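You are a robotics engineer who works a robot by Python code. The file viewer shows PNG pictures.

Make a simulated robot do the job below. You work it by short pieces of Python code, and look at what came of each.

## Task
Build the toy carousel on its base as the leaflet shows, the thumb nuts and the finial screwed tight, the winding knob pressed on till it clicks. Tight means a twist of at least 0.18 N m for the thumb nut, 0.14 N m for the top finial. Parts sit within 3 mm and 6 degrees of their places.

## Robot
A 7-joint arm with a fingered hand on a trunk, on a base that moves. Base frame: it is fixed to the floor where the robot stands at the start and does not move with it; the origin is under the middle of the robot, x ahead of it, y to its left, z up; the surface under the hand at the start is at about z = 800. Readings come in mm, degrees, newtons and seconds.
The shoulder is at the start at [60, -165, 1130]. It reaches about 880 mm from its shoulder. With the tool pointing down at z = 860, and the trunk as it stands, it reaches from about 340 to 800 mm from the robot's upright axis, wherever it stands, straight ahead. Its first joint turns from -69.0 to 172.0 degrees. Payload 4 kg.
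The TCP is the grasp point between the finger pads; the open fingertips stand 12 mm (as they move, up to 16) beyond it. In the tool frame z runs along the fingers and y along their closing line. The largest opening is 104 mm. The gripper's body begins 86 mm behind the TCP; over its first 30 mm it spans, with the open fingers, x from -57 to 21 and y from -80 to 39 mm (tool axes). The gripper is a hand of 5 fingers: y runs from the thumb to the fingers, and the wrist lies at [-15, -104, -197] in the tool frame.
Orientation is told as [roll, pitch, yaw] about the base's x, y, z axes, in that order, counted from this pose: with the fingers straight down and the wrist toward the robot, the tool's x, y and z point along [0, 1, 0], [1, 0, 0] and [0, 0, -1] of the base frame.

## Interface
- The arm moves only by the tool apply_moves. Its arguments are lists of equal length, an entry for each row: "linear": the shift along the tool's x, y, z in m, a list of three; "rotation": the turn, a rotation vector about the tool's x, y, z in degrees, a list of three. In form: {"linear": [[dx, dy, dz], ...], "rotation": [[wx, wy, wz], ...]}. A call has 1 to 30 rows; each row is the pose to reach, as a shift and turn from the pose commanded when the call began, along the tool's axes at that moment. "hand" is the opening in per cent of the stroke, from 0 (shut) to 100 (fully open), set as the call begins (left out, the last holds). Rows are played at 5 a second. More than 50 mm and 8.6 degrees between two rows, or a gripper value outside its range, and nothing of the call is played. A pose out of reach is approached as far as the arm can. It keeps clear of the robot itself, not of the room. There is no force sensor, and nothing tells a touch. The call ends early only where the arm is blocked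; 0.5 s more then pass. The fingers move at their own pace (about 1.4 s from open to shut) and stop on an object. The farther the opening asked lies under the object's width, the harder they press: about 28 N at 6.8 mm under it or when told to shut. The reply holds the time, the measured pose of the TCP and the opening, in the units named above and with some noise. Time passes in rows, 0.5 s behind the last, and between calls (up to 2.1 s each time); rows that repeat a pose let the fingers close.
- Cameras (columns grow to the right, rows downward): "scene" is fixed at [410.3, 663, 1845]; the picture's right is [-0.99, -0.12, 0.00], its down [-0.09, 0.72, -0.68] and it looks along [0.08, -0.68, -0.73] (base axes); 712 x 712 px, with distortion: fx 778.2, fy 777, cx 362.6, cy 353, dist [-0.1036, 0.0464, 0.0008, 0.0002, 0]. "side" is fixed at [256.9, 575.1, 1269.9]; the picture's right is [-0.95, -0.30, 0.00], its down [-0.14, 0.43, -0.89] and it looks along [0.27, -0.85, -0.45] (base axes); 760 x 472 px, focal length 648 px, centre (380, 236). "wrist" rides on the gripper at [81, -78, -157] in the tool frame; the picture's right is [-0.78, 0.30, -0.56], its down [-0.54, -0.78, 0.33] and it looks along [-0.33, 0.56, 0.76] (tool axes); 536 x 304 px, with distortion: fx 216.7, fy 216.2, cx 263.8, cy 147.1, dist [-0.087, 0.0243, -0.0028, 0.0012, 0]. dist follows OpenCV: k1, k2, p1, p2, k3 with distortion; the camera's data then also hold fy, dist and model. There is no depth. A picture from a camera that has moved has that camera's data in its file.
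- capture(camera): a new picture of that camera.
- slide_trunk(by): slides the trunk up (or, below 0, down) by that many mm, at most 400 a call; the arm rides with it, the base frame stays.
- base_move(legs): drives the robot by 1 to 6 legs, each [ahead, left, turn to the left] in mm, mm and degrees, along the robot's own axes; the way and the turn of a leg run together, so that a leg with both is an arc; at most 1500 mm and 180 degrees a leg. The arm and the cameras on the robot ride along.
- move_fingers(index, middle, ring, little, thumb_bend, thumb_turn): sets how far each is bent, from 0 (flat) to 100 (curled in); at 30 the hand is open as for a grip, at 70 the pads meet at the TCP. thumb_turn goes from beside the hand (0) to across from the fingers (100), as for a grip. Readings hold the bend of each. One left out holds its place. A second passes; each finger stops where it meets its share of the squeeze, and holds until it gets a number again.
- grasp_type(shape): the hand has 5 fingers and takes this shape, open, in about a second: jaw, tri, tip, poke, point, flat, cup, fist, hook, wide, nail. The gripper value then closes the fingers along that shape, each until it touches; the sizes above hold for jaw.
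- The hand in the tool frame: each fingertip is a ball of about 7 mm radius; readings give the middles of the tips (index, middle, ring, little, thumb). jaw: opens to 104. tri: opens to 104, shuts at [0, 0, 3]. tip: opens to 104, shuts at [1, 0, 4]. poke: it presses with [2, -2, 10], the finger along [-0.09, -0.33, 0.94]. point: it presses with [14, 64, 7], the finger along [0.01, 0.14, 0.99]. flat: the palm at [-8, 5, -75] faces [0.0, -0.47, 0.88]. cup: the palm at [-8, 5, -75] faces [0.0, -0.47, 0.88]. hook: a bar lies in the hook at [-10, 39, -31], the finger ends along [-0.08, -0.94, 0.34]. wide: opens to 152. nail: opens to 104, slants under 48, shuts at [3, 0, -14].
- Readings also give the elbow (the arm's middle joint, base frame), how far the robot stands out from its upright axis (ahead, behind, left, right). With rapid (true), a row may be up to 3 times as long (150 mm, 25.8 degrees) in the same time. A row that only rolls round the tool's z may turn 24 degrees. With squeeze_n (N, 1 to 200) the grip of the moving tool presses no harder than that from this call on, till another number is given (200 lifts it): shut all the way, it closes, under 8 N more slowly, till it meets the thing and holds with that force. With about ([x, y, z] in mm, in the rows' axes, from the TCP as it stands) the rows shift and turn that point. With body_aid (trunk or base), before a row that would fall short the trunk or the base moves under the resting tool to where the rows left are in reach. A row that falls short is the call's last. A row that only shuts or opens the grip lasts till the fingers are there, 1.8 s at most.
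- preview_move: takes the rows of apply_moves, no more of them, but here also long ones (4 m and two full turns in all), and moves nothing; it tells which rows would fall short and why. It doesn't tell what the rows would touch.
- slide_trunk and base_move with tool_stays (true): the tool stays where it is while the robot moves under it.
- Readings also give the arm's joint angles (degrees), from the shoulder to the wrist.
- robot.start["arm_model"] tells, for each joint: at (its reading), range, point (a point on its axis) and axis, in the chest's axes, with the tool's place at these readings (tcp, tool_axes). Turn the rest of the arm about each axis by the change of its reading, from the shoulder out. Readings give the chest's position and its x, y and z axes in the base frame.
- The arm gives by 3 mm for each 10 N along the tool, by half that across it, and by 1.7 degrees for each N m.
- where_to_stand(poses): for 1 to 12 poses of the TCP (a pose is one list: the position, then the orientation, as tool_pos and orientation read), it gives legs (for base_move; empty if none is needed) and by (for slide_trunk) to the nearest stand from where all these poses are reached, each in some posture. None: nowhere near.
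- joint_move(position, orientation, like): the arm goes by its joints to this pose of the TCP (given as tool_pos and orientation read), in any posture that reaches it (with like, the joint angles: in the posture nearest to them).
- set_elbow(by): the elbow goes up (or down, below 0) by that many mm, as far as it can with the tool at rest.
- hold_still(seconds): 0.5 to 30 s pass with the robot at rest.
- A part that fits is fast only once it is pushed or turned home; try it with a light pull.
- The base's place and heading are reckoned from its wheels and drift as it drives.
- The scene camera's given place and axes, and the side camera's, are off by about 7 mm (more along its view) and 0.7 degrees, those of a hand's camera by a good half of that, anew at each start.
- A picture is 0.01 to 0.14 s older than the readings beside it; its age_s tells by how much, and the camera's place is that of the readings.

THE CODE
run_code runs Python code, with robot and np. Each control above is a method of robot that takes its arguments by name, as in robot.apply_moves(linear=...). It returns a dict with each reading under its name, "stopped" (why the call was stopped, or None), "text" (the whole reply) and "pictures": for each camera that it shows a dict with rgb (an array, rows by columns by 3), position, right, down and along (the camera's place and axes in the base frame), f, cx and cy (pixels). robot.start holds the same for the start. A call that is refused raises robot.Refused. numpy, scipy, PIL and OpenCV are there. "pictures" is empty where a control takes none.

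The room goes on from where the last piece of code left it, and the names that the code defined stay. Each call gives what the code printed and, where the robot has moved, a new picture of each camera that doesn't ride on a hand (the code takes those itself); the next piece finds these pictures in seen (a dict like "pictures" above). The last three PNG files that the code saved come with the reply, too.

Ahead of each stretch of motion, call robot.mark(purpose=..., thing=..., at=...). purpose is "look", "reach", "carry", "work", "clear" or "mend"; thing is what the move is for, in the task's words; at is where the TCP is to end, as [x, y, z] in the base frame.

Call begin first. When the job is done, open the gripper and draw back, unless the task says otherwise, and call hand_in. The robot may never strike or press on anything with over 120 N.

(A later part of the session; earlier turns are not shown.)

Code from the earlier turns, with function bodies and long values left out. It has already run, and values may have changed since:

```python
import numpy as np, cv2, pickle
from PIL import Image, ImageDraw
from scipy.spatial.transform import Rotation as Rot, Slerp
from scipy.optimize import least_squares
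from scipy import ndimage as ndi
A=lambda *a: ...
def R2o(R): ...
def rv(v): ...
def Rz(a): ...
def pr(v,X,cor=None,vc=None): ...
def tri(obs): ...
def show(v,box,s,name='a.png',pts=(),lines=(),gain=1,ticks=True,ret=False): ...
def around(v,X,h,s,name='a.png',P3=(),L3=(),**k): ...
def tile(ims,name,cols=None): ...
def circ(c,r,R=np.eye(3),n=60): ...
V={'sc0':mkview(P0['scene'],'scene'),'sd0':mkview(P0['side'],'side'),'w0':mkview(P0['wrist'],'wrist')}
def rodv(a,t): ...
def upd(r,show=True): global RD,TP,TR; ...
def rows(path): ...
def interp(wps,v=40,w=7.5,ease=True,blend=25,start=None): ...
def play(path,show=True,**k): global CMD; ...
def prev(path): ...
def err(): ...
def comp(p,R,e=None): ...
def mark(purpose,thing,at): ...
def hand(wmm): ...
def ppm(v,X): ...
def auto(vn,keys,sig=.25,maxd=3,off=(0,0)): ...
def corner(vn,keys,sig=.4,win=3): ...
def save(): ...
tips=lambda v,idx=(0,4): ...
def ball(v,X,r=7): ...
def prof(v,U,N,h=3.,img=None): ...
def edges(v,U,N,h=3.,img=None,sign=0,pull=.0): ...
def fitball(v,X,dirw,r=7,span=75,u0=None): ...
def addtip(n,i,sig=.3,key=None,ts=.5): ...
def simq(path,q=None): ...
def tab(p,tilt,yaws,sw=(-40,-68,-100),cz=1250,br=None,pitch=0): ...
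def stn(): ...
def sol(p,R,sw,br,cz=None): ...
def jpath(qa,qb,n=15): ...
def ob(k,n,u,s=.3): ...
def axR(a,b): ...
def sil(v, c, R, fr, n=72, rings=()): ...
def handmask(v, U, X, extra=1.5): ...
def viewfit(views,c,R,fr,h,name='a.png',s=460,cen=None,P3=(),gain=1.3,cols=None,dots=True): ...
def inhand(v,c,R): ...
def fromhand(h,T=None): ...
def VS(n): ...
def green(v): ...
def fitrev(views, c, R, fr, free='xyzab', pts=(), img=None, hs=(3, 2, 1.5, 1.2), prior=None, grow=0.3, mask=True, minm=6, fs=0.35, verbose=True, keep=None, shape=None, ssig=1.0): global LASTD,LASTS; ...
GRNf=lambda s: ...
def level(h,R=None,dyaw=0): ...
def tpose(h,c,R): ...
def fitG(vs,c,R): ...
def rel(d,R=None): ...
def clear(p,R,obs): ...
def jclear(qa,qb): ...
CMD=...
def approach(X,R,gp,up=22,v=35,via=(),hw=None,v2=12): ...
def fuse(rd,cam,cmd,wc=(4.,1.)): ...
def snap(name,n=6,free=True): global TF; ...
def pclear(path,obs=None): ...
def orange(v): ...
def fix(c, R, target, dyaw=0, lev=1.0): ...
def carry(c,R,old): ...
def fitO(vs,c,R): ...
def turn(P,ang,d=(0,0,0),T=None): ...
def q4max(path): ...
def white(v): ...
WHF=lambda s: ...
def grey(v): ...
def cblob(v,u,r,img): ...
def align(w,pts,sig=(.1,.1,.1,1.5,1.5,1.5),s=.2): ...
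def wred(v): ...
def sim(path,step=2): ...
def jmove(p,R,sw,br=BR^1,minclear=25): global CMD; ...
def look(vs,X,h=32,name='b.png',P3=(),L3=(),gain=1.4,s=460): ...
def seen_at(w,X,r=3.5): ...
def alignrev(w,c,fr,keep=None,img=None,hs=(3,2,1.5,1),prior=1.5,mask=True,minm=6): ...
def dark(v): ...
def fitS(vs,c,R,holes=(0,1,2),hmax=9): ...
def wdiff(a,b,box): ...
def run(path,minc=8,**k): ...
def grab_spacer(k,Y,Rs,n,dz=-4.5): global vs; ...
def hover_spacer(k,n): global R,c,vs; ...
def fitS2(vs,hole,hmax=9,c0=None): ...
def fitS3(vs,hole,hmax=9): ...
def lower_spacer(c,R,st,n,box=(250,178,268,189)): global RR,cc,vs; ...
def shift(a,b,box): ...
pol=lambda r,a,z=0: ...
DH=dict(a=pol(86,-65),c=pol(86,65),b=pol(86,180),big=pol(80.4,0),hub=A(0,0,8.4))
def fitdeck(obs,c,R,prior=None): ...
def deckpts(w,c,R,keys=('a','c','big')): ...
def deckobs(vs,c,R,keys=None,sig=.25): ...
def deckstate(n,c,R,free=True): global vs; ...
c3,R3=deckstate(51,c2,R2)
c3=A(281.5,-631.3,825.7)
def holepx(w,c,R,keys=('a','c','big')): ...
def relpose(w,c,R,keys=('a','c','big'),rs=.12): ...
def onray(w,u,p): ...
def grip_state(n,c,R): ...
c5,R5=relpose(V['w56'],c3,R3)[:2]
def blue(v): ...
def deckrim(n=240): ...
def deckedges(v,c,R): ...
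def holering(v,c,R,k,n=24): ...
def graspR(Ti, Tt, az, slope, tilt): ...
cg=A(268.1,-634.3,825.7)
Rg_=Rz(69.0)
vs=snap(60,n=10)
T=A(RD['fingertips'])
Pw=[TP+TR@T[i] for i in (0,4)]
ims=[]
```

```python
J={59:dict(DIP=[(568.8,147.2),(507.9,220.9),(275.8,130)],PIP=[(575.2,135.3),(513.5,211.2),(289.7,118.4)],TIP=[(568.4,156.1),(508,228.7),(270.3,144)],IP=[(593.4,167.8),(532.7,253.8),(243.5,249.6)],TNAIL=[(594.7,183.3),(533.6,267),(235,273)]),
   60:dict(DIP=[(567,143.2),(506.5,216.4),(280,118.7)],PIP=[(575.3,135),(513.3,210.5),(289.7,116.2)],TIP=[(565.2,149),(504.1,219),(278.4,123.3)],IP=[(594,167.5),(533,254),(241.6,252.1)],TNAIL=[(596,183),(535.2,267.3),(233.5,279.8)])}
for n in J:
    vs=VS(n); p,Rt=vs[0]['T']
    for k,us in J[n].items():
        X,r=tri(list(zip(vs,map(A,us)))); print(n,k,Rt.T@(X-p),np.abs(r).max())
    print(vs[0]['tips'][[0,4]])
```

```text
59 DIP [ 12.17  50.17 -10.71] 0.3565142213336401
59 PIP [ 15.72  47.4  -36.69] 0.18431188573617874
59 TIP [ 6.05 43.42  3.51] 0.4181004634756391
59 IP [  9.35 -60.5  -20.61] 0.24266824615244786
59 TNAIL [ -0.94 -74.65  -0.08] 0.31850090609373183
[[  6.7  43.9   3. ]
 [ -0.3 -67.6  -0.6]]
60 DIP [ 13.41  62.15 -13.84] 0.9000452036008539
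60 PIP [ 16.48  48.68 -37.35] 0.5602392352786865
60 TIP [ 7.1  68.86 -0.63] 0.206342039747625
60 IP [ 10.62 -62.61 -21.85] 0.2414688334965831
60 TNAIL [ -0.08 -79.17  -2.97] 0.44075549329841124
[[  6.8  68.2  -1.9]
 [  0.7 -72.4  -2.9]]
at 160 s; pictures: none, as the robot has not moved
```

```python
vs=VS(60); p,Rt=vs[0]['T']; T=vs[0]['tips']
Bt=[]
for i,r,dirw in ((0,7,A(0,.45,.9)),(4,8,A(.3,0,.9))):
    us=[fitball(v,p+Rt@T[i],Rt@dirw,r=r,span=70) for v in vs]; X,res=tri([(v,u[0]) for v,u in zip(vs,us)]); print(i,us,Rt.T@(X-p),res); Bt.append(Rt.T@(X-p))
c8,R8,f=relpose(vs[2],cg,Rg_,keys=('a','big')); print(c8,f)
src='''
def deckfit(views,c,R,prior=(3,3,3,2,2,2),hs=(3,2,1.2),holes=('a','c','big','b'),wt=None,verbose=True,rim=True,keep=None):
    c=A(c).copy(); c0=c.copy(); R0_=R.copy(); nv=len(views); g=np.zeros(2*nv)
    for h in hs:
        D=[]
        for j,v in enumerate(views):
            H,W=v['rgb'].shape[:2]; b=blue(v); sets=[]
            if rim: L,N,near=deckedges(v,c,R); sets.append((L,N,-1,2*j,'rim'))
            for k in holes: L,N=holering(v,c,R,k,16 if k!='big' else 32); sets.append((L,N,1,2*j+1,k))
            for L,N,sg,gi,k in sets:
                X=c+L@R.T; U=pr(v,X); ok=(U[:,0]>3)&(U[:,1]>3)&(U[:,0]<W-4)&(U[:,1]<H-4)
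                if ok.any():
                    Ui=U+sg*N*2.0; bi=ndi.map_coordinates(b,[Ui[:,1],Ui[:,0]],order=1,mode='nearest'); ok&=bi>25
                if keep is not None: ok&=keep(v,k,L,U)
                if k=='rim':
                    Uo=U+N*3; so=ndi.map_coordinates(v['rgb'].max(2).astype(float),[Uo[:,1],Uo[:,0]],order=1,mode='nearest'); ok&=so>75
                if ok.sum()<(5 if k=='rim' else .8*len(L)): continue
                L,N,U=L[ok],N[ok],U[ok]; e,m=edges(v,U+g[gi]*N,N,h if k=='rim' else min(h,2),b,sg); kk=m>(8 if k=='rim' else 3)
                D.append((v,L[kk],N[kk],(U+N*(e+g[gi])[:,None])[kk],np.minimum(m[kk]/15,1)*(.5 if k=='rim' else 1)*(1 if wt is None else wt[j]),gi,k))
        def raw(x): return [((pr(v,c+x[:3]+L@(rv(x[3:6])@R).T)-Q)*N).sum(1)+x[6+gi] for v,L,N,Q,w,gi,k in D]
        def res(x):
            r=np.concatenate([d[4]*e for d,e in zip(D,raw(x))]); r=np.sign(r)*np.sqrt(np.log1p((r/.35)**2))*.7
            return np.r_[r,x[6:]/.4,(c+x[:3]-c0)/A(prior)[:3],np.degrees(Rot.from_matrix(rv(x[3:6])@R@R0_.T).as_rotvec())/A(prior)[3:]]
        s=least_squares(res,np.r_[np.zeros(6),g]); rr=raw(s.x); c=c+s.x[:3]; R=rv(s.x[3:6])@R; g=s.x[6:]
    sd_=np.sqrt(np.diag(np.linalg.inv(s.jac.T@s.jac)))[:6]
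    if verbose: print('deck',c,'tilt',np.degrees(R[:2,2]),'yaw',round(np.degrees(np.arctan2(R[1,0],R[0,0])),2),'sd',sd_,'g',g,[(d[0]['cam'][:2],d[6],len(e),round(float(np.median(np.abs(e))),2)) for d,e in zip(D,rr) if len(e)])
    global LASTK; LASTK=D
    return c,R
def deckshow(views,c,R,name='a.png',h=120,s=640,cols=None):
    ims=[]
    for v in views:
        hh=int(h*ppm(v,c)); u=pr(v,c); x0=int(round(u[0]-hh)); y0=int(round(u[1]-hh)); k=s/(2*hh)
        im=show(v,(x0,y0,x0+2*hh,y0+2*hh),k,ret=True,gain=1.3); Dr=ImageDraw.Draw(im)
        for L in [deckedges(v,c,R)[0]]+[holering(v,c,R,kk)[0] for kk in DH]:
            for q in pr(v,c+L@R.T): x,y=(q[0]+.5-x0)*k,(q[1]+.5-y0)*k; Dr.point([x,y,x+1,y,x,y+1,x+1,y+1],fill=(0,255,255))
        for d in LASTK:
            if d[0] is v:
                for q in d[3]: x,y=(q[0]+.5-x0)*k,(q[1]+.5-y0)*k; Dr.point([x,y,x+1,y,x,y+1,x+1,y+1],fill=(255,255,0))
        ims.append(im)
    tile(ims,name,cols)
'''
open('lib9.py','a').write(src); exec(src)
cf,Rf=deckfit(vs[:2],cg,Rg_); cw,Rw=deckfit(vs[2:],cg,Rg_,prior=(3,3,3,.2,.2,.3)); ca,Ra=deckfit(vs,cg,Rg_)
deckshow(vs,ca,Ra,s=560)
```

```text
0 [(array([565.33, 148.94]), np.float64(0.09840948022186731)), (array([504.65, 219.21]), np.float64(0.09763673828865135)), (array([279.59, 123.64]), np.float64(0.15019990095423674))] [ 5.79 69.46 -0.58] [ 0.41  0.21 -0.29 -0.48 -0.15  0.08]
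4 [(array([594.57, 180.82]), np.float64(0.15291853596331906)), (array([533.59, 265.18]), np.float64(0.07665713447763453)), (array([236.63, 268.82]), np.float64(0.163070956331116))] [  0.3  -71.88  -2.94] [ 0.19  0.18 -0.04 -0.23 -0.07 -0.02]
[ 268.11 -635.23  826.1 ] [-1.25 -0.23  1.01  0.17  0.11  0.09 -1.34]
deck [ 268.64 -634.35  826.15] tilt [-0.07  0.21] yaw 68.88 sd [0.17 0.74 0.43 0.18 0.14 0.29] g [-0.29 -0.09 -0.01 -0.21] [('si', 'rim', 175, 0.16), ('si', 'a', 16, 0.66), ('si', 'c', 11, 0.62), ('si', 'big', 20, 0.21), ('si', 'b', 8, 0.93), ('sc', 'rim', 141, 0.07), ('sc', 'a', 16, 0.44), ('sc', 'big', 32, 0.29), ('sc', 'b', 12, 0.11)]
deck [ 268.23 -635.28  826.39] tilt [ 0.06 -0.02] yaw 68.92 sd [0.18 0.24 0.64 0.15 0.17 0.15] g [ 0.31 -0.82] [('wr', 'rim', 158, 0.07), ('wr', 'a', 16, 0.51), ('wr', 'big', 32, 0.23)]
deck [ 268.44 -635.45  825.61] tilt [0.01 0.13] yaw 68.8 sd [0.11 0.16 0.2  0.15 0.13 0.14] g [-0.2  -0.06  0.01 -0.13  0.49 -0.74] [('si', 'rim', 175, 0.2), ('si', 'a', 16, 0.64), ('si', 'c', 11, 0.61), ('si', 'big', 19, 0.16), ('si', 'b', 8, 1.14), ('sc', 'rim', 140, 0.09), ('sc', 'a', 16, 0.28), ('sc', 'big', 32, 0.47), ('sc', 'b', 12, 0.25), ('wr', 'rim', 158, 0.09), ('wr', 'a', 16, 0.41), ('wr', 'big', 32, 0.27)]
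at 160 s; pictures: a.png
```

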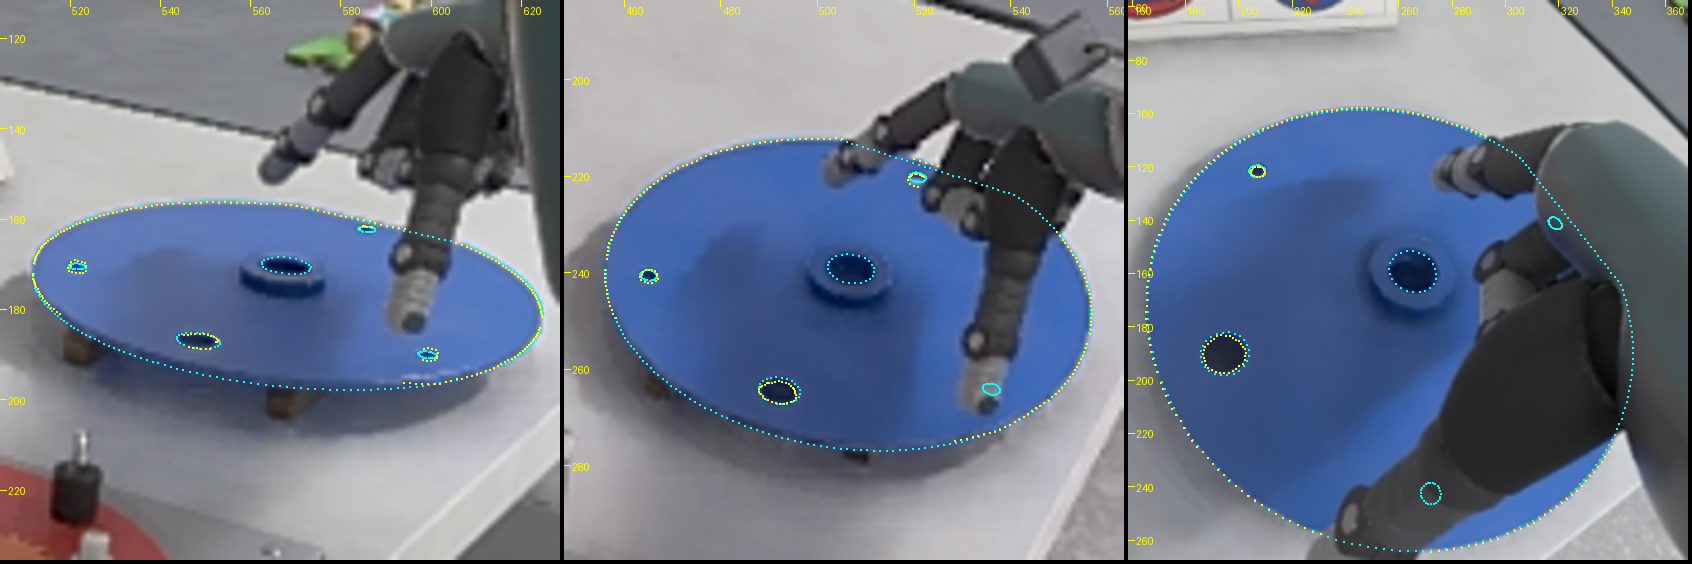

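```python
cg=A(268.4,-635.3,825.7); Rg_=Rz(68.8)
Ti,Tt=A(6.4,66.0,.5),A(.3,-70.3,-2.2)
def deckplan(psi,tilt):
    Rg=graspR(Ti,Tt,psi,3.9,tilt); pg=cg+Rz(psi)@A(24.0,0,7)-Rg@Ti
    h=(Rg.T@(cg-pg),Rg.T@Rg_)
    def at(c,yaw): Rt=Rz(yaw)@h[1].T; return (A(c)-Rt@h[0],Rt)
    return pg,Rg,h,at
def segdist(a,b,c,d):
    s=np.linspace(0,1,30)[:,None]; P=a+(b-a)*s; Q=c+(d-c)*np.linspace(0,1,150)[:,None]
    return np.linalg.norm(P[:,None]-Q[None],axis=2).min()
for tilt in (23,27,30,33):
    pg,Rg,h,at=deckplan(-65,tilt); a0=h[0]; a1=h[0]+h[1][:,2]*140
    print(tilt,a0,a1,[round(segdist(a,b,a0,a1)-r-3,1) for a,b,r in [(A(8.3,48.5,-37),A(6.3,61,-13),8),(A(8.3,48.5,-37),A(12,35,-75),9)]])
for psi in (-72,-65,-55,-45):
    pg,Rg,h,at=deckplan(psi,30); print('psi',psi,pg,R2o(Rg))
    W=[(pg+A(0,0,20),Rg),(pg,Rg),at(cg+A(0,0,40),68.8),at((305,-560,990),100),at((389.4,-350.2,990),160),at((389.4,-350.2,833),160)]
    for k in (2,4,5,6): sim(interp(W[:k]))
    prev(W)
```

```text
23 [ 3.22 41.6   4.94] [  58.28   51.22 -123.42] [np.float64(1.4), np.float64(0.6)]
27 [ 2.88 41.62  4.78] [  66.76   50.76 -119.46] [np.float64(3.3), np.float64(2.9)]
30 [ 2.63 41.64  4.65] [  72.93   50.42 -116.1 ] [np.float64(4.5), np.float64(4.7)]
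33 [ 2.39 41.65  4.5 ] [  78.92   50.08 -112.43] [np.float64(5.6), np.float64(6.4)]
psi -72 [ 253.   -596.25  825.78] [ 30.21  -3.6  -74.79]
end q [  97  138 -139   94  138    5  -15] min margins [ 73   9   8  46  24 109 157] elbow-axle 503 elbow end [ -57.49 -361.91 1204.7 ] err 0.0 {'leaf': 203, 'axle': 207, 'horse': 390}
end q [  79  146 -110  106  147  -28  -32] min margins [ 75   1   9  38  17  87 140] elbow-axle 509 elbow end [ -84.12 -331.53 1295.91] err 0.0 {'leaf': 205, 'axle': 204, 'horse': 393}
end q [  83  128 -107  112  141  -56  -50] min margins [ 75   1   9  32  17  59 122] elbow-axle 498 elbow end [  -6.89 -408.07 1268.76] err 0.0 {'leaf': 205, 'axle': 11, 'horse': 226}
end q [ 101  117 -144   96  147  -45  -71] min margins [ 69   1   3  33  17  60 101] elbow-axle 422 elbow end [  47.76 -435.51 1206.48] err 0.0 {'leaf': 191, 'axle': -2, 'horse': 202}
every row is in reach
fingertips at the last pose, as now bent (base frame): [[414.0, -343.0, 842.0], [352.0, -406.0, 877.0], [353.0, -421.0, 873.0], [358.0, -432.0, 872.0], [282.0, -387.0, 831.0]]
psi -65 [ 248.36 -598.42  825.78] [ 30.21  -3.6  -67.79]
end q [ 103  143 -135   90  133   -8  -20] min margins [ 67   4  12  48  27 107 152] elbow-axle 500 elbow end [ -67.25 -343.6  1176.43] err 0.0 {'leaf': 204, 'axle': 214, 'horse': 400}
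end q [  89  146 -108  101  136  -41  -28] min margins [ 67   0  12  43  28  74 144] elbow-axle 500 elbow end [ -88.51 -330.49 1248.27] err 0.0 {'leaf': 204, 'axle': 209, 'horse': 401}
end q [  94  126 -110  108  134  -66  -49] min margins [ 67   0  12  36  28  49 123] elbow-axle 470 elbow end [   2.13 -413.83 1231.78] err 0.0 {'leaf': 204, 'axle': 11, 'horse': 227}
end q [ 110  117 -146   93  139  -54  -69] min margins [ 60   0   1  36  25  49 103] elbow-axle 406 elbow end [  53.74 -434.32 1185.5 ] err 0.0 {'leaf': 185, 'axle': -2, 'horse': 202}
every row is in reach
fingertips at the last pose, as now bent (base frame): [[413.0, -340.0, 842.0], [359.0, -410.0, 877.0], [362.0, -424.0, 873.0], [368.0, -435.0, 872.0], [287.0, -400.0, 831.0]]
psi -55 [ 242.26 -602.46  825.78] [ 30.21  -3.6  -57.79]
end q [ 111  145 -130   82  131  -25  -30] min margins [ 59   2  15  48  28  90 142] elbow-axle 485 elbow end [ -64.21 -332.73 1143.15] err 0.0 {'leaf': 204, 'axle': 215, 'horse': 401}
end q [  94  143 -107   93  135  -54  -36] min margins [ 60   2  15  49  29  61 136] elbow-axle 486 elbow end [ -74.38 -346.57 1224.77] err 0.0 {'leaf': 204, 'axle': 216, 'horse': 403}
end q [  98  121 -111  103  134  -75  -53] min margins [ 60   2  15  41  29  40 119] elbow-axle 444 elbow end [  30.07 -429.02 1222.44] err 0.0 {'leaf': 204, 'axle': 11, 'horse': 227}
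end q [  94  102 -143   88  158  -55  -86] min margins [61  2  3 42  6 41 86] elbow-axle 385 elbow end [ 125.59 -461.68 1231.02] err 0.0 {'leaf': 177, 'axle': -2, 'horse': 203}
every row is in reach
fingertips at the last pose, as now bent (base frame): [[411.0, -336.0, 842.0], [370.0, -414.0, 877.0], [376.0, -428.0, 873.0], [383.0, -437.0, 872.0], [297.0, -417.0, 831.0]]
psi -45 [ 236.95 -607.49  825.78] [ 30.21  -3.6  -47.79]
end q [ 115  144 -128   73  131  -39  -40] min margins [ 55   3  15  48  28  76 132] elbow-axle 464 elbow end [ -48.85 -340.63 1125.71] err 0.0 {'leaf': 203, 'axle': 216, 'horse': 402}
end q [  98  138 -106   85  136  -66  -43] min margins [ 55   3  15  48  28  49 129] elbow-axle 466 elbow end [ -53.49 -367.4  1212.75] err 0.0 {'leaf': 204, 'axle': 217, 'horse': 402}
end q [ 100  115 -113   98  133  -82  -59] min margins [ 55   3  15  46  29  33 113] elbow-axle 422 elbow end [  60.74 -442.64 1220.53] err 0.0 {'leaf': 203, 'axle': 11, 'horse': 228}
end q [  95   96 -146   83  157  -61  -91] min margins [55  3  0 46  7 34 81] elbow-axle 364 elbow end [ 161.56 -466.12 1232.23] err 0.0 {'leaf': 171, 'axle': -2, 'horse': 203}
every row is in reach
fingertips at the last pose, as now bent (base frame): [[408.0, -332.0, 842.0], [381.0, -416.0, 877.0], [389.0, -429.0, 873.0], [398.0, -437.0, 872.0], [310.0, -432.0, 831.0]]
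at 160 s; pictures: scene, side
```

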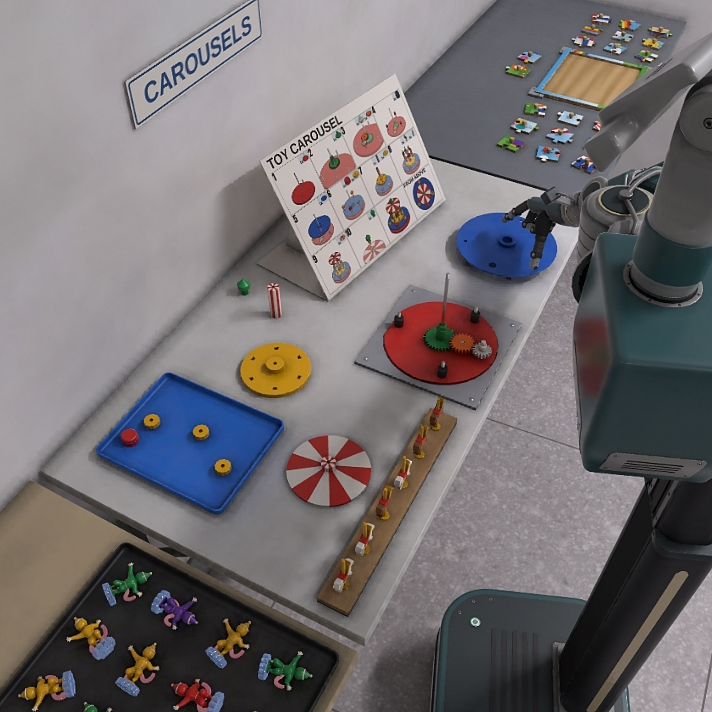

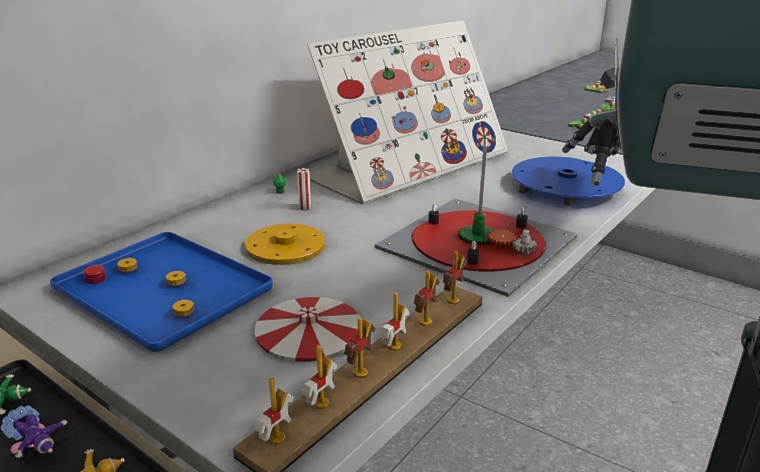

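```python
psi=-70; pg,Rg,h,at=deckplan(psi,30)
e=err(); pc,Rc=pg-e[0],e[1].T@Rg
path=interp([(pc+A(0,0,16),Rc)],v=12,w=3.6,ease=False)+interp([(pc+A(0,0,.6),Rc)],v=6,start=(pc+A(0,0,16),Rc)); print(len(path))
run(path,squeeze_n=16)
def tips3(vs,T=None):
    p,Rt=vs[0]['T']; T=vs[0]['tips'] if T is None else T; out=[]
    for i,r,dirw in ((0,7,A(0,.45,.9)),(4,8,A(.3,0,.9))):
        us=[fitball(v,p+Rt@T[i],Rt@dirw,r=r,span=70) for v in vs]; X,res=tri([(v,u[0]) for v,u in zip(vs,us)]); print(' tip',i,'wpx',us[-1][0],Rt.T@(X-p),'read',T[i],np.abs(res).max().round(2)); out.append(X)
    return out
vs=snap(61,n=10); ca,Ra=deckfit(vs,cg,Rg_); cw,Rw=deckfit(vs[2:],cg,Rg_,prior=(3,3,3,.2,.2,.3))
for t in (A(6.4,68.9,-.8),A(.3,-72,-2.9)): print('rel deck',Rz(-psi)@(TP+TR@t-ca),Rz(-psi)@(TP+TR@t-cw))
show(vs[2],(130,70,400,304),4,'a.png',gain=1.5)
look(vs[:2],ca+Rz(psi)@A(-40,0,15),h=90,name='b.png',s=720)
```

```text
7
end q [  99  140 -138   93  136    1  -16] min margins [ 71   7   9  46  25 110 156] elbow-axle 504 elbow end [ -62.51 -354.6  1195.68] err 0.0 {'leaf': 203, 'axle': 209, 'horse': 394}
t 161.9 pos [ 252.6 -595.7  825. ] ori [ 30.4  -3.8 -72.8] err [ 0.76  1.7  -2.36] [-0.02  0.1   0.13] w 125.6 cz 1252.3 q [  99  141 -138   94  135    1  -16] 
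deck [ 268.53 -635.51  825.42] tilt [-0.1   0.25] yaw 68.89 sd [0.12 0.12 0.19 0.12 0.14 0.13] g [-0.22 -0.13  0.01 -0.37  0.44 -1.13] [('si', 'rim', 143, 0.15), ('si', 'a', 15, 0.72), ('si', 'c', 6, 0.39), ('si', 'big', 32, 0.14), ('sc', 'rim', 131, 0.16), ('sc', 'a', 16, 0.55), ('sc', 'big', 32, 0.24), ('wr', 'rim', 155, 0.16), ('wr', 'a', 16, 0.82), ('wr', 'big', 32, 0.19)]
deck [ 268.29 -635.36  826.21] tilt [0.02 0.08] yaw 68.98 sd [0.22 0.19 0.6  0.13 0.17 0.16] g [ 0.28 -1.16] [('wr', 'rim', 156, 0.08), ('wr', 'a', 16, 0.79), ('wr', 'big', 32, 0.16)]
rel deck [25.8   0.4   8.06] [26.02  0.59  7.27]
rel deck [-114.85    0.95   -2.55] [-114.63    1.14   -3.34]
at 162 s; pictures: scene, side, a.png, b.png
```

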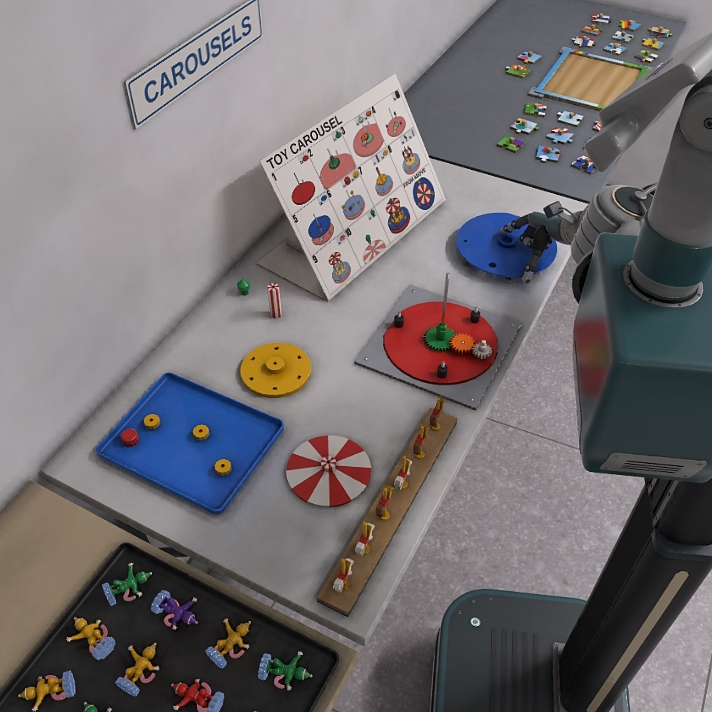

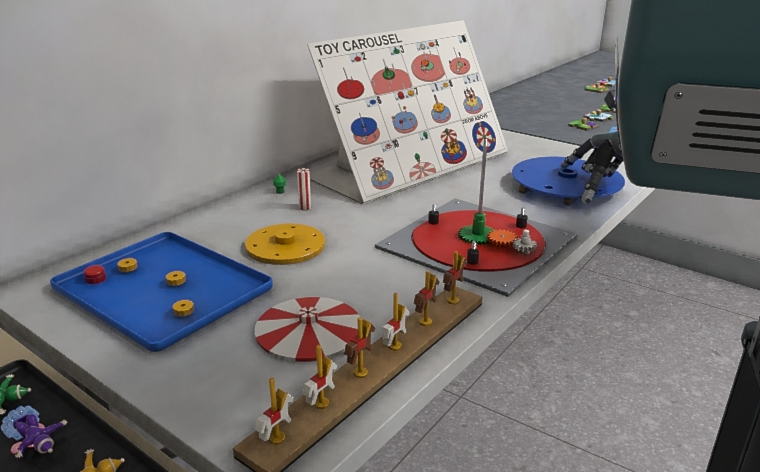

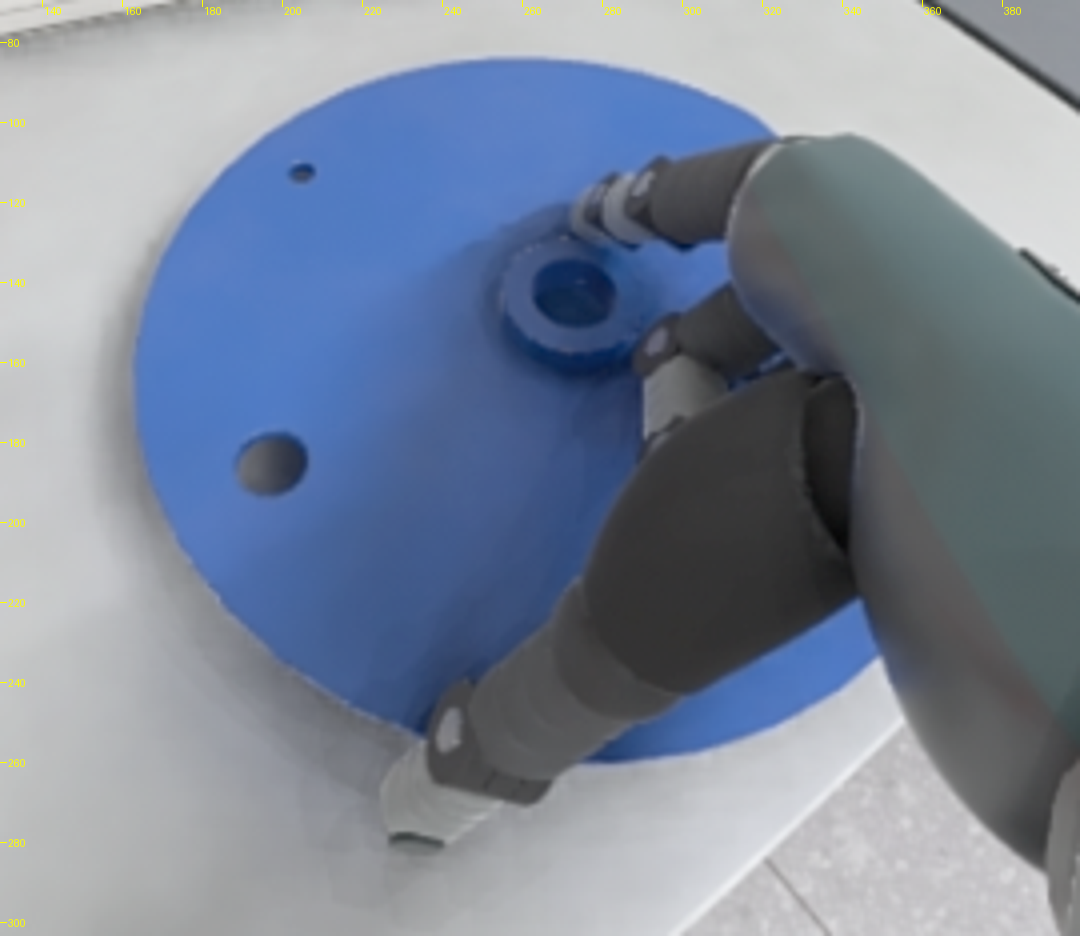

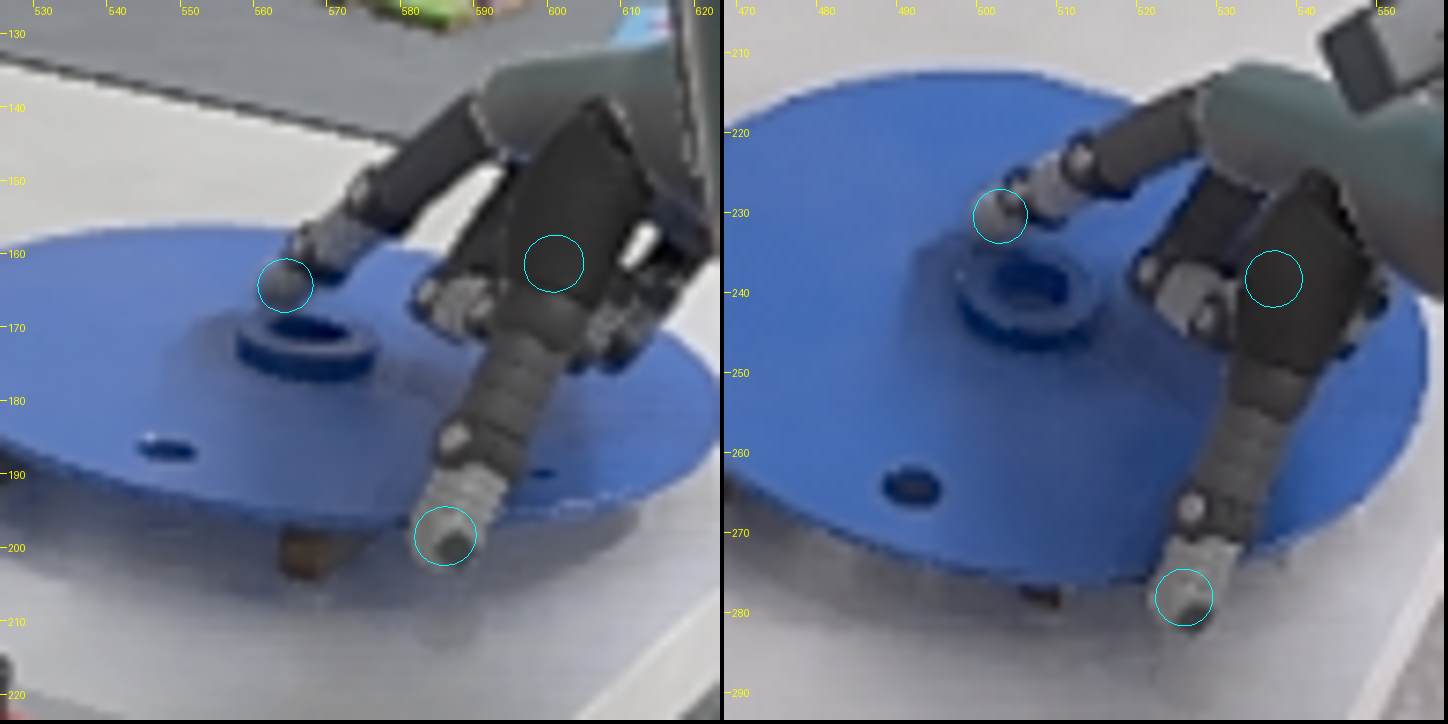

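```python
tp=tips3(VS(61)); print([Rz(-psi)@(t-ca) for t in tp])
play([(CMD[0]+Rz(psi)@A(.3,1.5,-.8),CMD[1])])
upd(robot.move_fingers(index=31,thumb_bend=25)); print(RD['fingertips'],RD['bend'])
upd(robot.hold_still(seconds=0.8)); print(RD['fingertips'],RD['bend'])
vs=snap(62,n=10); cb,Rb=deckfit(vs,ca,Ra); cw,Rw=deckfit(vs[2:],ca,Ra,prior=(3,3,3,.2,.2,.3))
tp=tips3(vs); print([Rz(-psi)@(t-cb) for t in tp])
tile([show(V[k],(200,95,330,295),4.5,ret=True,gain=1.5) for k in ('w61','w62')],'a.png')
```

```text
tip 0 wpx [282.31 121.37] [ 2.47 76.26  1.17] read [ 6.8 68.2 -1.9] 0.28
 tip 4 wpx [236.   268.61] [  0.67 -71.84  -2.4 ] read [  0.7 -72.4  -2.9] 0.31
[array([34.19, -3.45,  6.46]), array([-113.71,    0.56,   -1.25])]
t 162.3 pos [ 252.6 -596.8  826.8] ori [ 30.4  -3.8 -72.8] err [-0.75  0.37  0.24] [-0.02  0.1   0.13] w 125.6 cz 1252.3 q [  99  141 -138   94  136    2  -16] 
t 163.4 pos [ 254.6 -597.5  827.4] ori [ 30.5  -3.7 -72.9] err [ 1.25 -0.33  0.84] [0.11 0.04 0.04] w 119.5 cz 1251.6 q [  99  140 -138   94  136    2  -16] 
[[5.9, 67.0, -2.3], [-9.9, -6.9, -57.9], [-24.9, -10.1, -62.4], [-35.9, -8.9, -66.3], [0.2, -67.3, -1.1]] [24.0, 100.0, 100.0, 100.0, 23.0, 96.0]
t 164.2 pos [ 254.7 -597.3  827.2] ori [ 30.5  -3.7 -72.9] err [ 1.35 -0.13  0.64] [0.11 0.04 0.04] w 119.7 cz 1251.6 q [  99  140 -138   94  136    2  -15] 
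[[5.9, 67.0, -2.3], [-9.9, -6.9, -57.9], [-24.9, -10.1, -62.4], [-35.9, -8.9, -66.3], [-1.4, -67.7, -0.4]] [24.0, 100.0, 100.0, 100.0, 23.0, 98.0]
deck [ 270.24 -638.39  825.6 ] tilt [-0.08  0.21] yaw 69.25 sd [0.11 0.12 0.19 0.11 0.14 0.13] g [-0.2  -0.08  0.04 -0.34  0.09 -1.19] [('si', 'rim', 143, 0.16), ('si', 'a', 14, 0.59), ('si', 'c', 6, 0.3), ('si', 'big', 32, 0.23), ('sc', 'rim', 133, 0.16), ('sc', 'a', 16, 0.6), ('sc', 'big', 32, 0.2), ('wr', 'rim', 154, 0.06), ('wr', 'a', 16, 0.85), ('wr', 'big', 32, 0.21)]
deck [ 270.15 -638.42  825.42] tilt [-0.09  0.25] yaw 69.09 sd [0.22 0.2  0.61 0.13 0.17 0.16] g [ 0.16 -1.13] [('wr', 'rim', 154, 0.09), ('wr', 'a', 16, 0.84), ('wr', 'big', 32, 0.24)]
 tip 0 wpx [282.88 122.36] [-0.89 78.54  4.32] read [ 5.9 67.  -2.3] 1.05
 tip 4 wpx [239.27 262.1 ] [ -0.92 -66.88  -1.01] read [ -1.4 -67.7  -0.4] 0.46
[array([34.43, -4.07,  2.31]), array([-110.93,    0.62,   -2.62])]
at 164 s; pictures: scene, side, a.png
```

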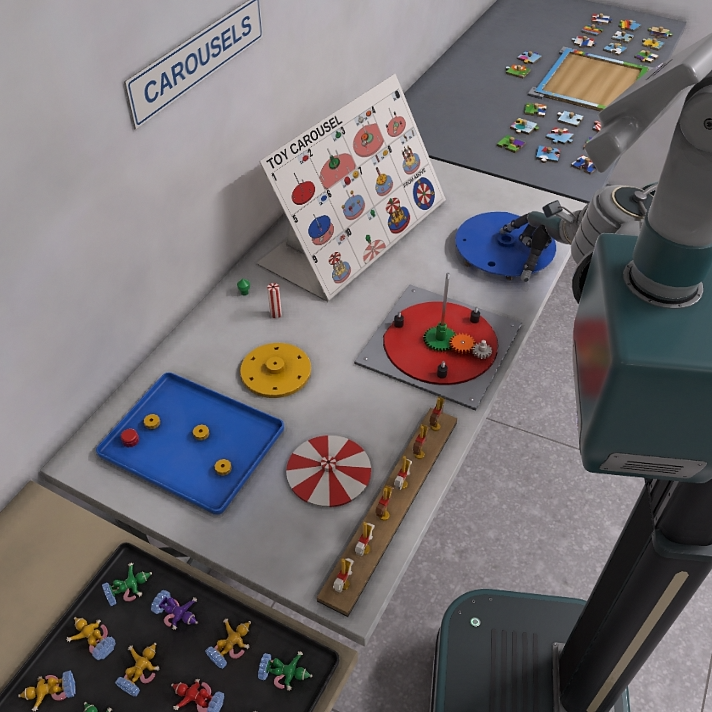

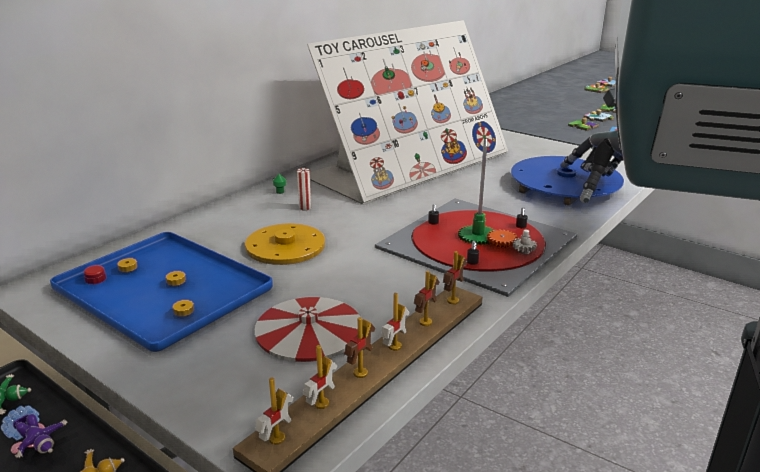

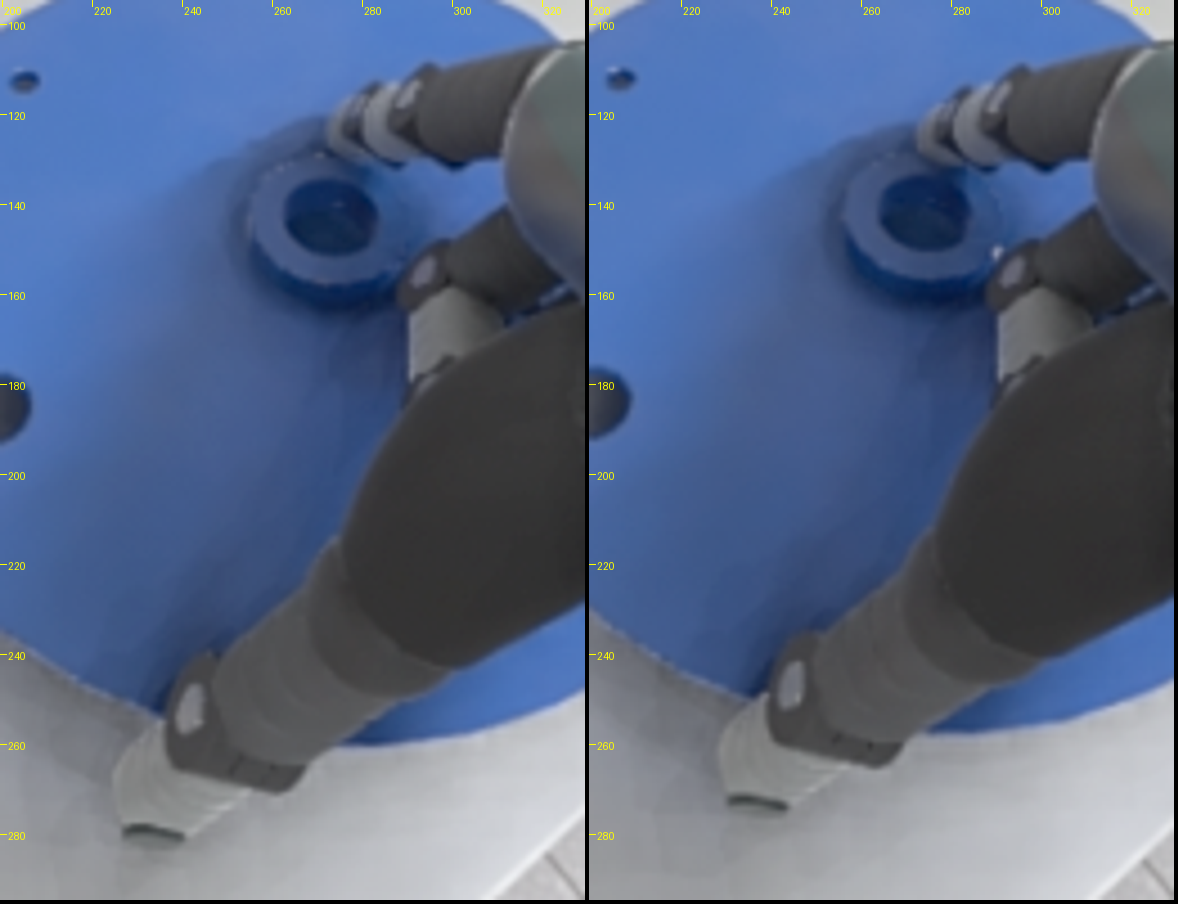

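```python
play([(CMD[0]+A(0,0,2),CMD[1]),(CMD[0]+A(0,0,6),CMD[1])]); print(RD['fingertips'],RD['bend'])
vs=snap(63,n=10); cc,Rc=deckfit(vs,cb+A(0,0,4),Rb,prior=(5,5,5,5,5,5),hs=(4,3,2,1.2)); cw,Rw=deckfit(vs[2:],cc,Rc,prior=(3,3,3,.5,.5,.5))
print(inhand(V['w62'],cb,Rb)[0],inhand(V['w63'],cc,Rc)[0])
tile([show(V[k],(155,75,360,295),3.5,ret=True,gain=1.5) for k in ('w62','w63')],'a.png')
tile([around(V[k],cb,(65,40),8,ret=True,gain=1.3) for k in ('sd62','sd63')],'b.png',1)
```

```text
t 165.1 pos [ 254.  -596.7  832.5] ori [ 30.4  -4.2 -72.9] err [ 0.65  0.47 -0.06] [-0.4  -0.01  0.03] w 111.5 cz 1251.6 q [  98  140 -137   94  136    2  -15] 
[[6.1, 62.7, 1.4], [-9.9, -6.9, -57.9], [-24.9, -10.1, -62.4], [-35.9, -8.9, -66.3], [-2.1, -62.8, 0.2]] [27.0, 100.0, 100.0, 100.0, 26.0, 99.0]
deck [ 272.86 -641.57  825.43] tilt [0.06 0.16] yaw 70.12 sd [0.12 0.13 0.21 0.12 0.14 0.14] g [-0.15  0.02  0.09 -0.35  0.27 -1.07] [('si', 'rim', 136, 0.18), ('si', 'a', 14, 0.5), ('si', 'c', 8, 0.15), ('si', 'big', 32, 0.12), ('sc', 'rim', 133, 0.17), ('sc', 'a', 16, 0.37), ('sc', 'big', 32, 0.23), ('wr', 'rim', 154, 0.16), ('wr', 'a', 16, 0.78), ('wr', 'big', 32, 0.19)]
deck [ 272.65 -641.5   825.92] tilt [ 0.24 -0.  ] yaw 70.22 sd [0.25 0.23 0.76 0.18 0.28 0.19] g [ 0.27 -1.1 ] [('wr', 'rim', 155, 0.06), ('wr', 'a', 16, 0.82), ('wr', 'big', 32, 0.19)]
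[ 1.07 43.87  5.53] [-0.35 47.87 11.82]
at 165 s; pictures: scene, side, a.png, b.png
```

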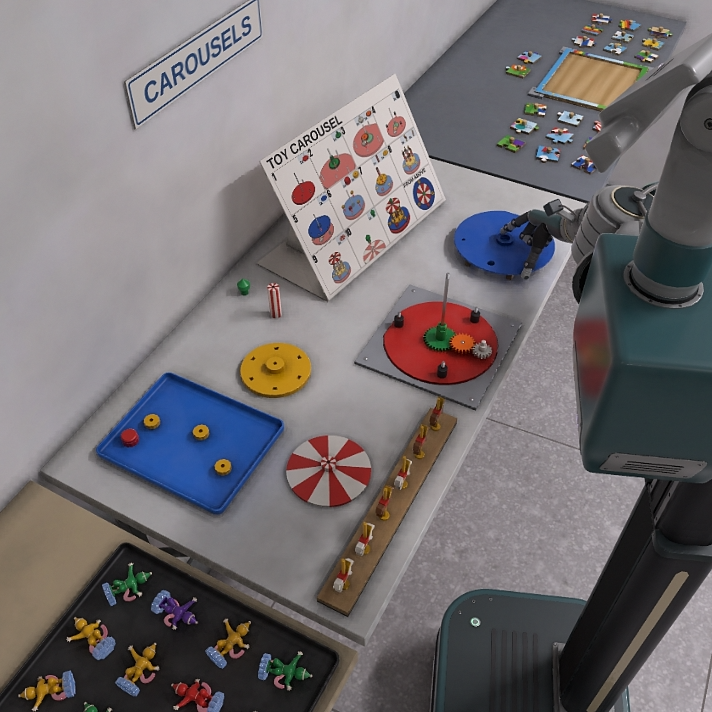

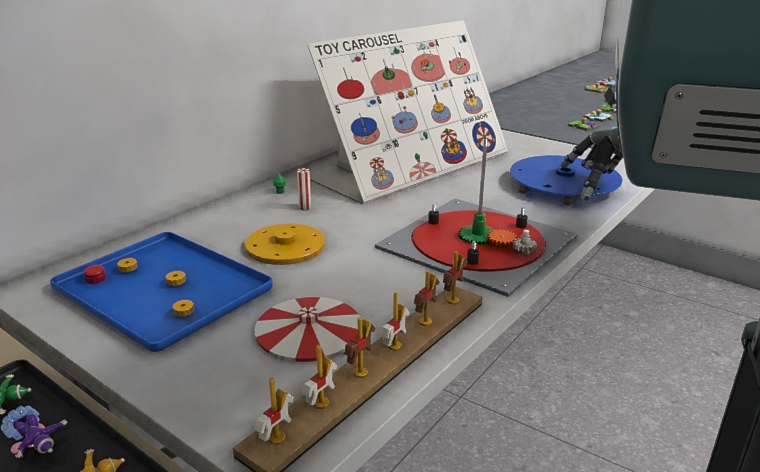

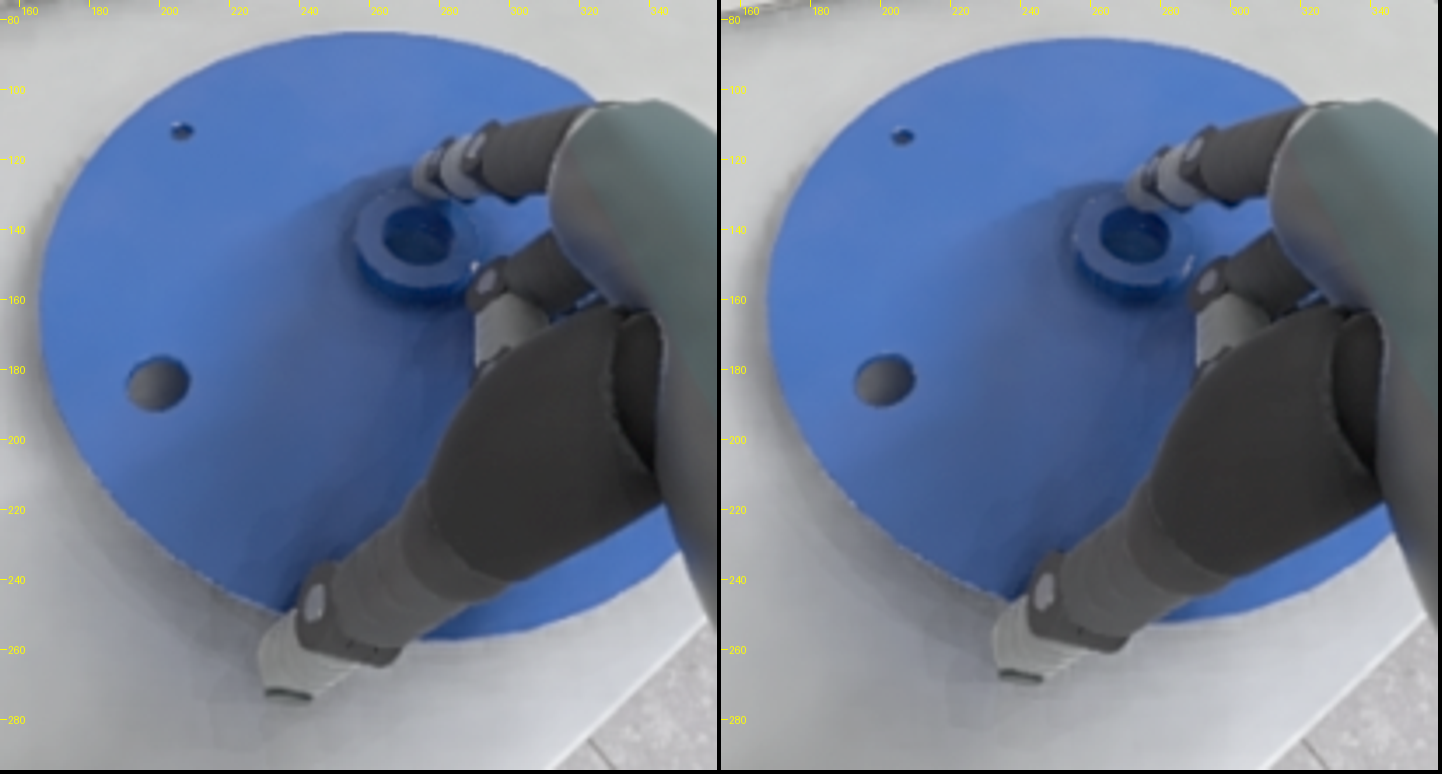

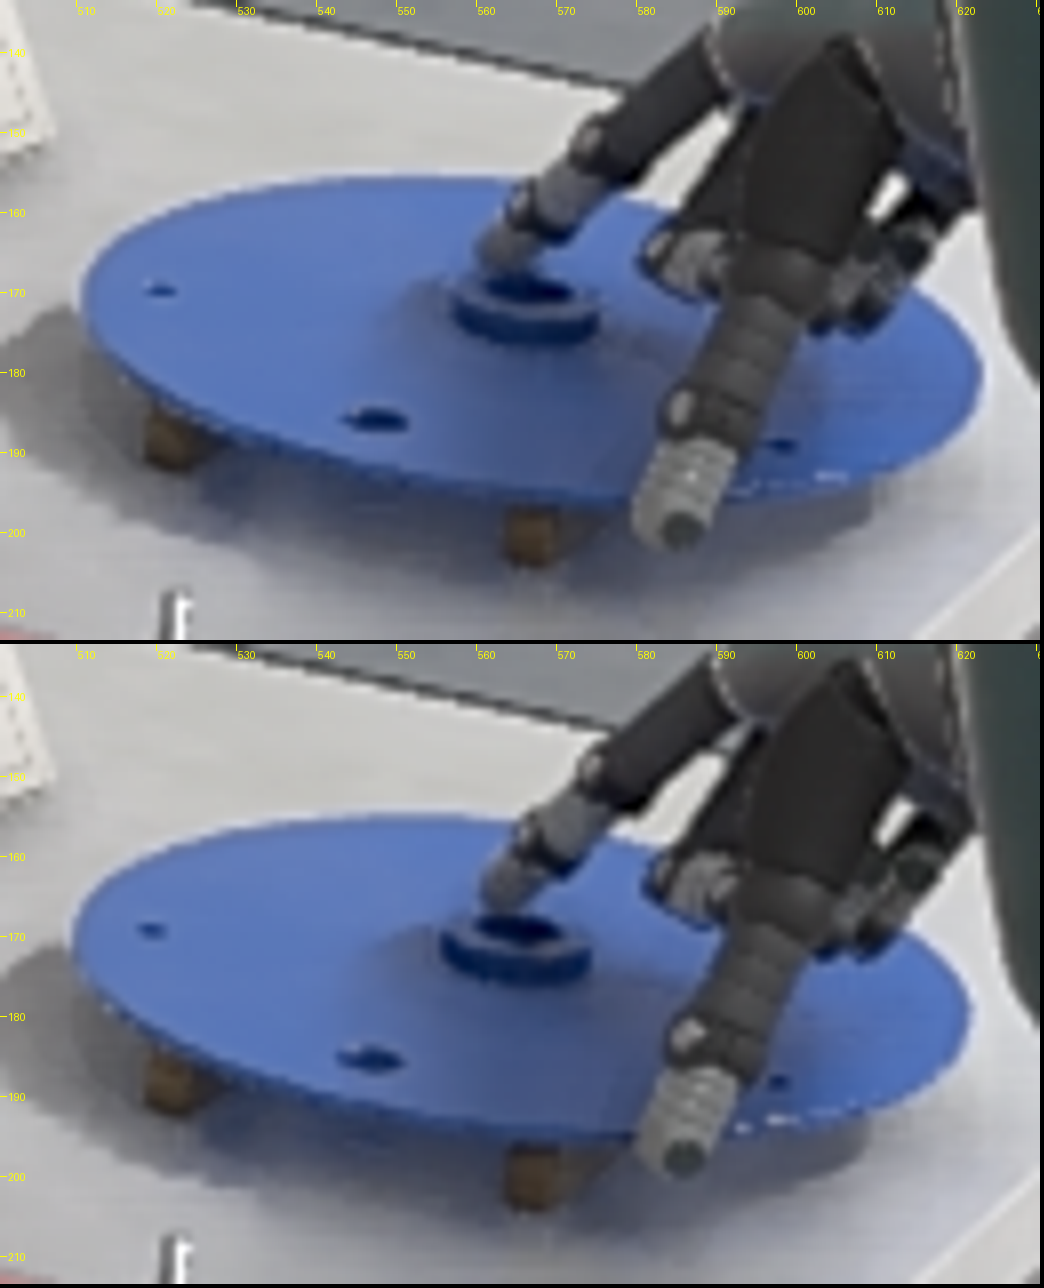

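```python
Rs=[];ts=[]
for k,v in V.items():
    if v['cam']=='wrist' and 'T' in v:
        p,Rt=v['T']; Rs.append(Rt.T@v['R']); ts.append(Rt.T@(v['t']-p))
ts=A(ts); RTC=Rot.from_matrix(Rs).mean().as_matrix(); TTC=ts.mean(0); print(len(ts),TTC,ts.std(0),np.degrees(Rot.from_matrix([RTC.T@r for r in Rs]).as_rotvec()).std(0))
def Tcam(w):
    # tool pose implied by the wrist camera's own (corrected) place
    R,t=w['R'],w['t']
    if w.get('vc') is not None: R,t=R@rv(w['vc'][:3]),t+R@w['vc'][3:]
    Rt=R@RTC.T; return t-Rt@TTC,Rt
for n,c,R,ps in ((48,None,None,-65),(49,None,None,-65),(50,None,None,-65),(51,None,None,-65),(55,c3,R3,-65),(56,c5,R5,-65),(60,cg,Rg_,-70),(61,cg,Rg_,-70),(62,cb,Rb,-70),(63,cc,Rc,-70)):
    w=V['w%d'%n]; w.pop('vc',None); c=A(281,-631,825.7) if c is None else c; R=Rz(68.5) if R is None else R
    c_,R_=deckfit([w],c,R,prior=(4,4,4,.2,.2,1),hs=(5,3,2,1.2),verbose=False); p,Rt=Tcam(w); T=w['tips']
    print(n,'TP',w['T'][0],'cam-TP',p-w['T'][0],'deck',c_,'idx',Rz(-ps)@(p+Rt@T[0]-c_),'thumb',Rz(-ps)@(p+Rt@T[4]-c_))
```

```text
63 [  81.84  -78.51 -157.24] [0. 0. 0.] [0. 0. 0.]
48 TP [ 277.83 -629.96  839.37] cam-TP [-0. -0. -0.] deck [ 281.02 -631.19  825.48] idx [24.1   0.79 11.  ] thumb [-25.28   1.03   9.88]
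49 TP [ 278.68 -629.68  847.25] cam-TP [ 0. -0.  0.] deck [ 279.34 -631.88  828.59] idx [17.29  1.35 16.24] thumb [-15.65   1.36  17.22]
50 TP [ 278.62 -630.05  854.34] cam-TP [-0.  0.  0.] deck [ 281.86 -631.28  825.11] idx [ 8.96 -0.26 27.74] thumb [-8.66 -0.65 28.51]
51 TP [ 278.67 -630.03  854.34] cam-TP [-0.  0.  0.] deck [ 281.87 -631.28  825.07] idx [ 1.79  1.04 26.7 ] thumb [-5.82 -3.   26.84]
55 TP [ 285.3  -629.23  822.11] cam-TP [-0. -0. -0.] deck [ 282.26 -630.73  825.86] idx [29.8  -1.55  8.26] thumb [-29.16  -1.17  10.84]
56 TP [ 286.47 -628.94  820.92] cam-TP [-0.  0.  0.] deck [ 280.22 -630.41  825.96] idx [22.13  3.25  8.09] thumb [-22.36   3.18   9.76]
60 TP [ 247.52 -597.42  859.66] cam-TP [-0.  0.  0.] deck [ 268.24 -635.32  826.25] idx [24.84  1.08 42.45] thumb [-115.08   -9.23   31.43]
61 TP [ 251.96 -596.92  826.56] cam-TP [-0.  0.  0.] deck [ 268.28 -635.35  826.37] idx [26.18 -0.67  9.81] thumb [-114.07    0.55   -1.78]
62 TP [ 253.73 -597.38  826.95] cam-TP [-0. -0.  0.] deck [ 270.17 -638.42  825.54] idx [22.46 -0.9  10.75] thumb [-111.7     0.63   -3.38]
63 TP [ 253.16 -596.91  832.41] cam-TP [-0.  0.  0.] deck [ 272.67 -641.51  825.73] idx [14.06 -0.26 12.97] thumb [-111.14   -1.63    1.02]
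at 165 s; pictures: none, as the robot has not moved
```

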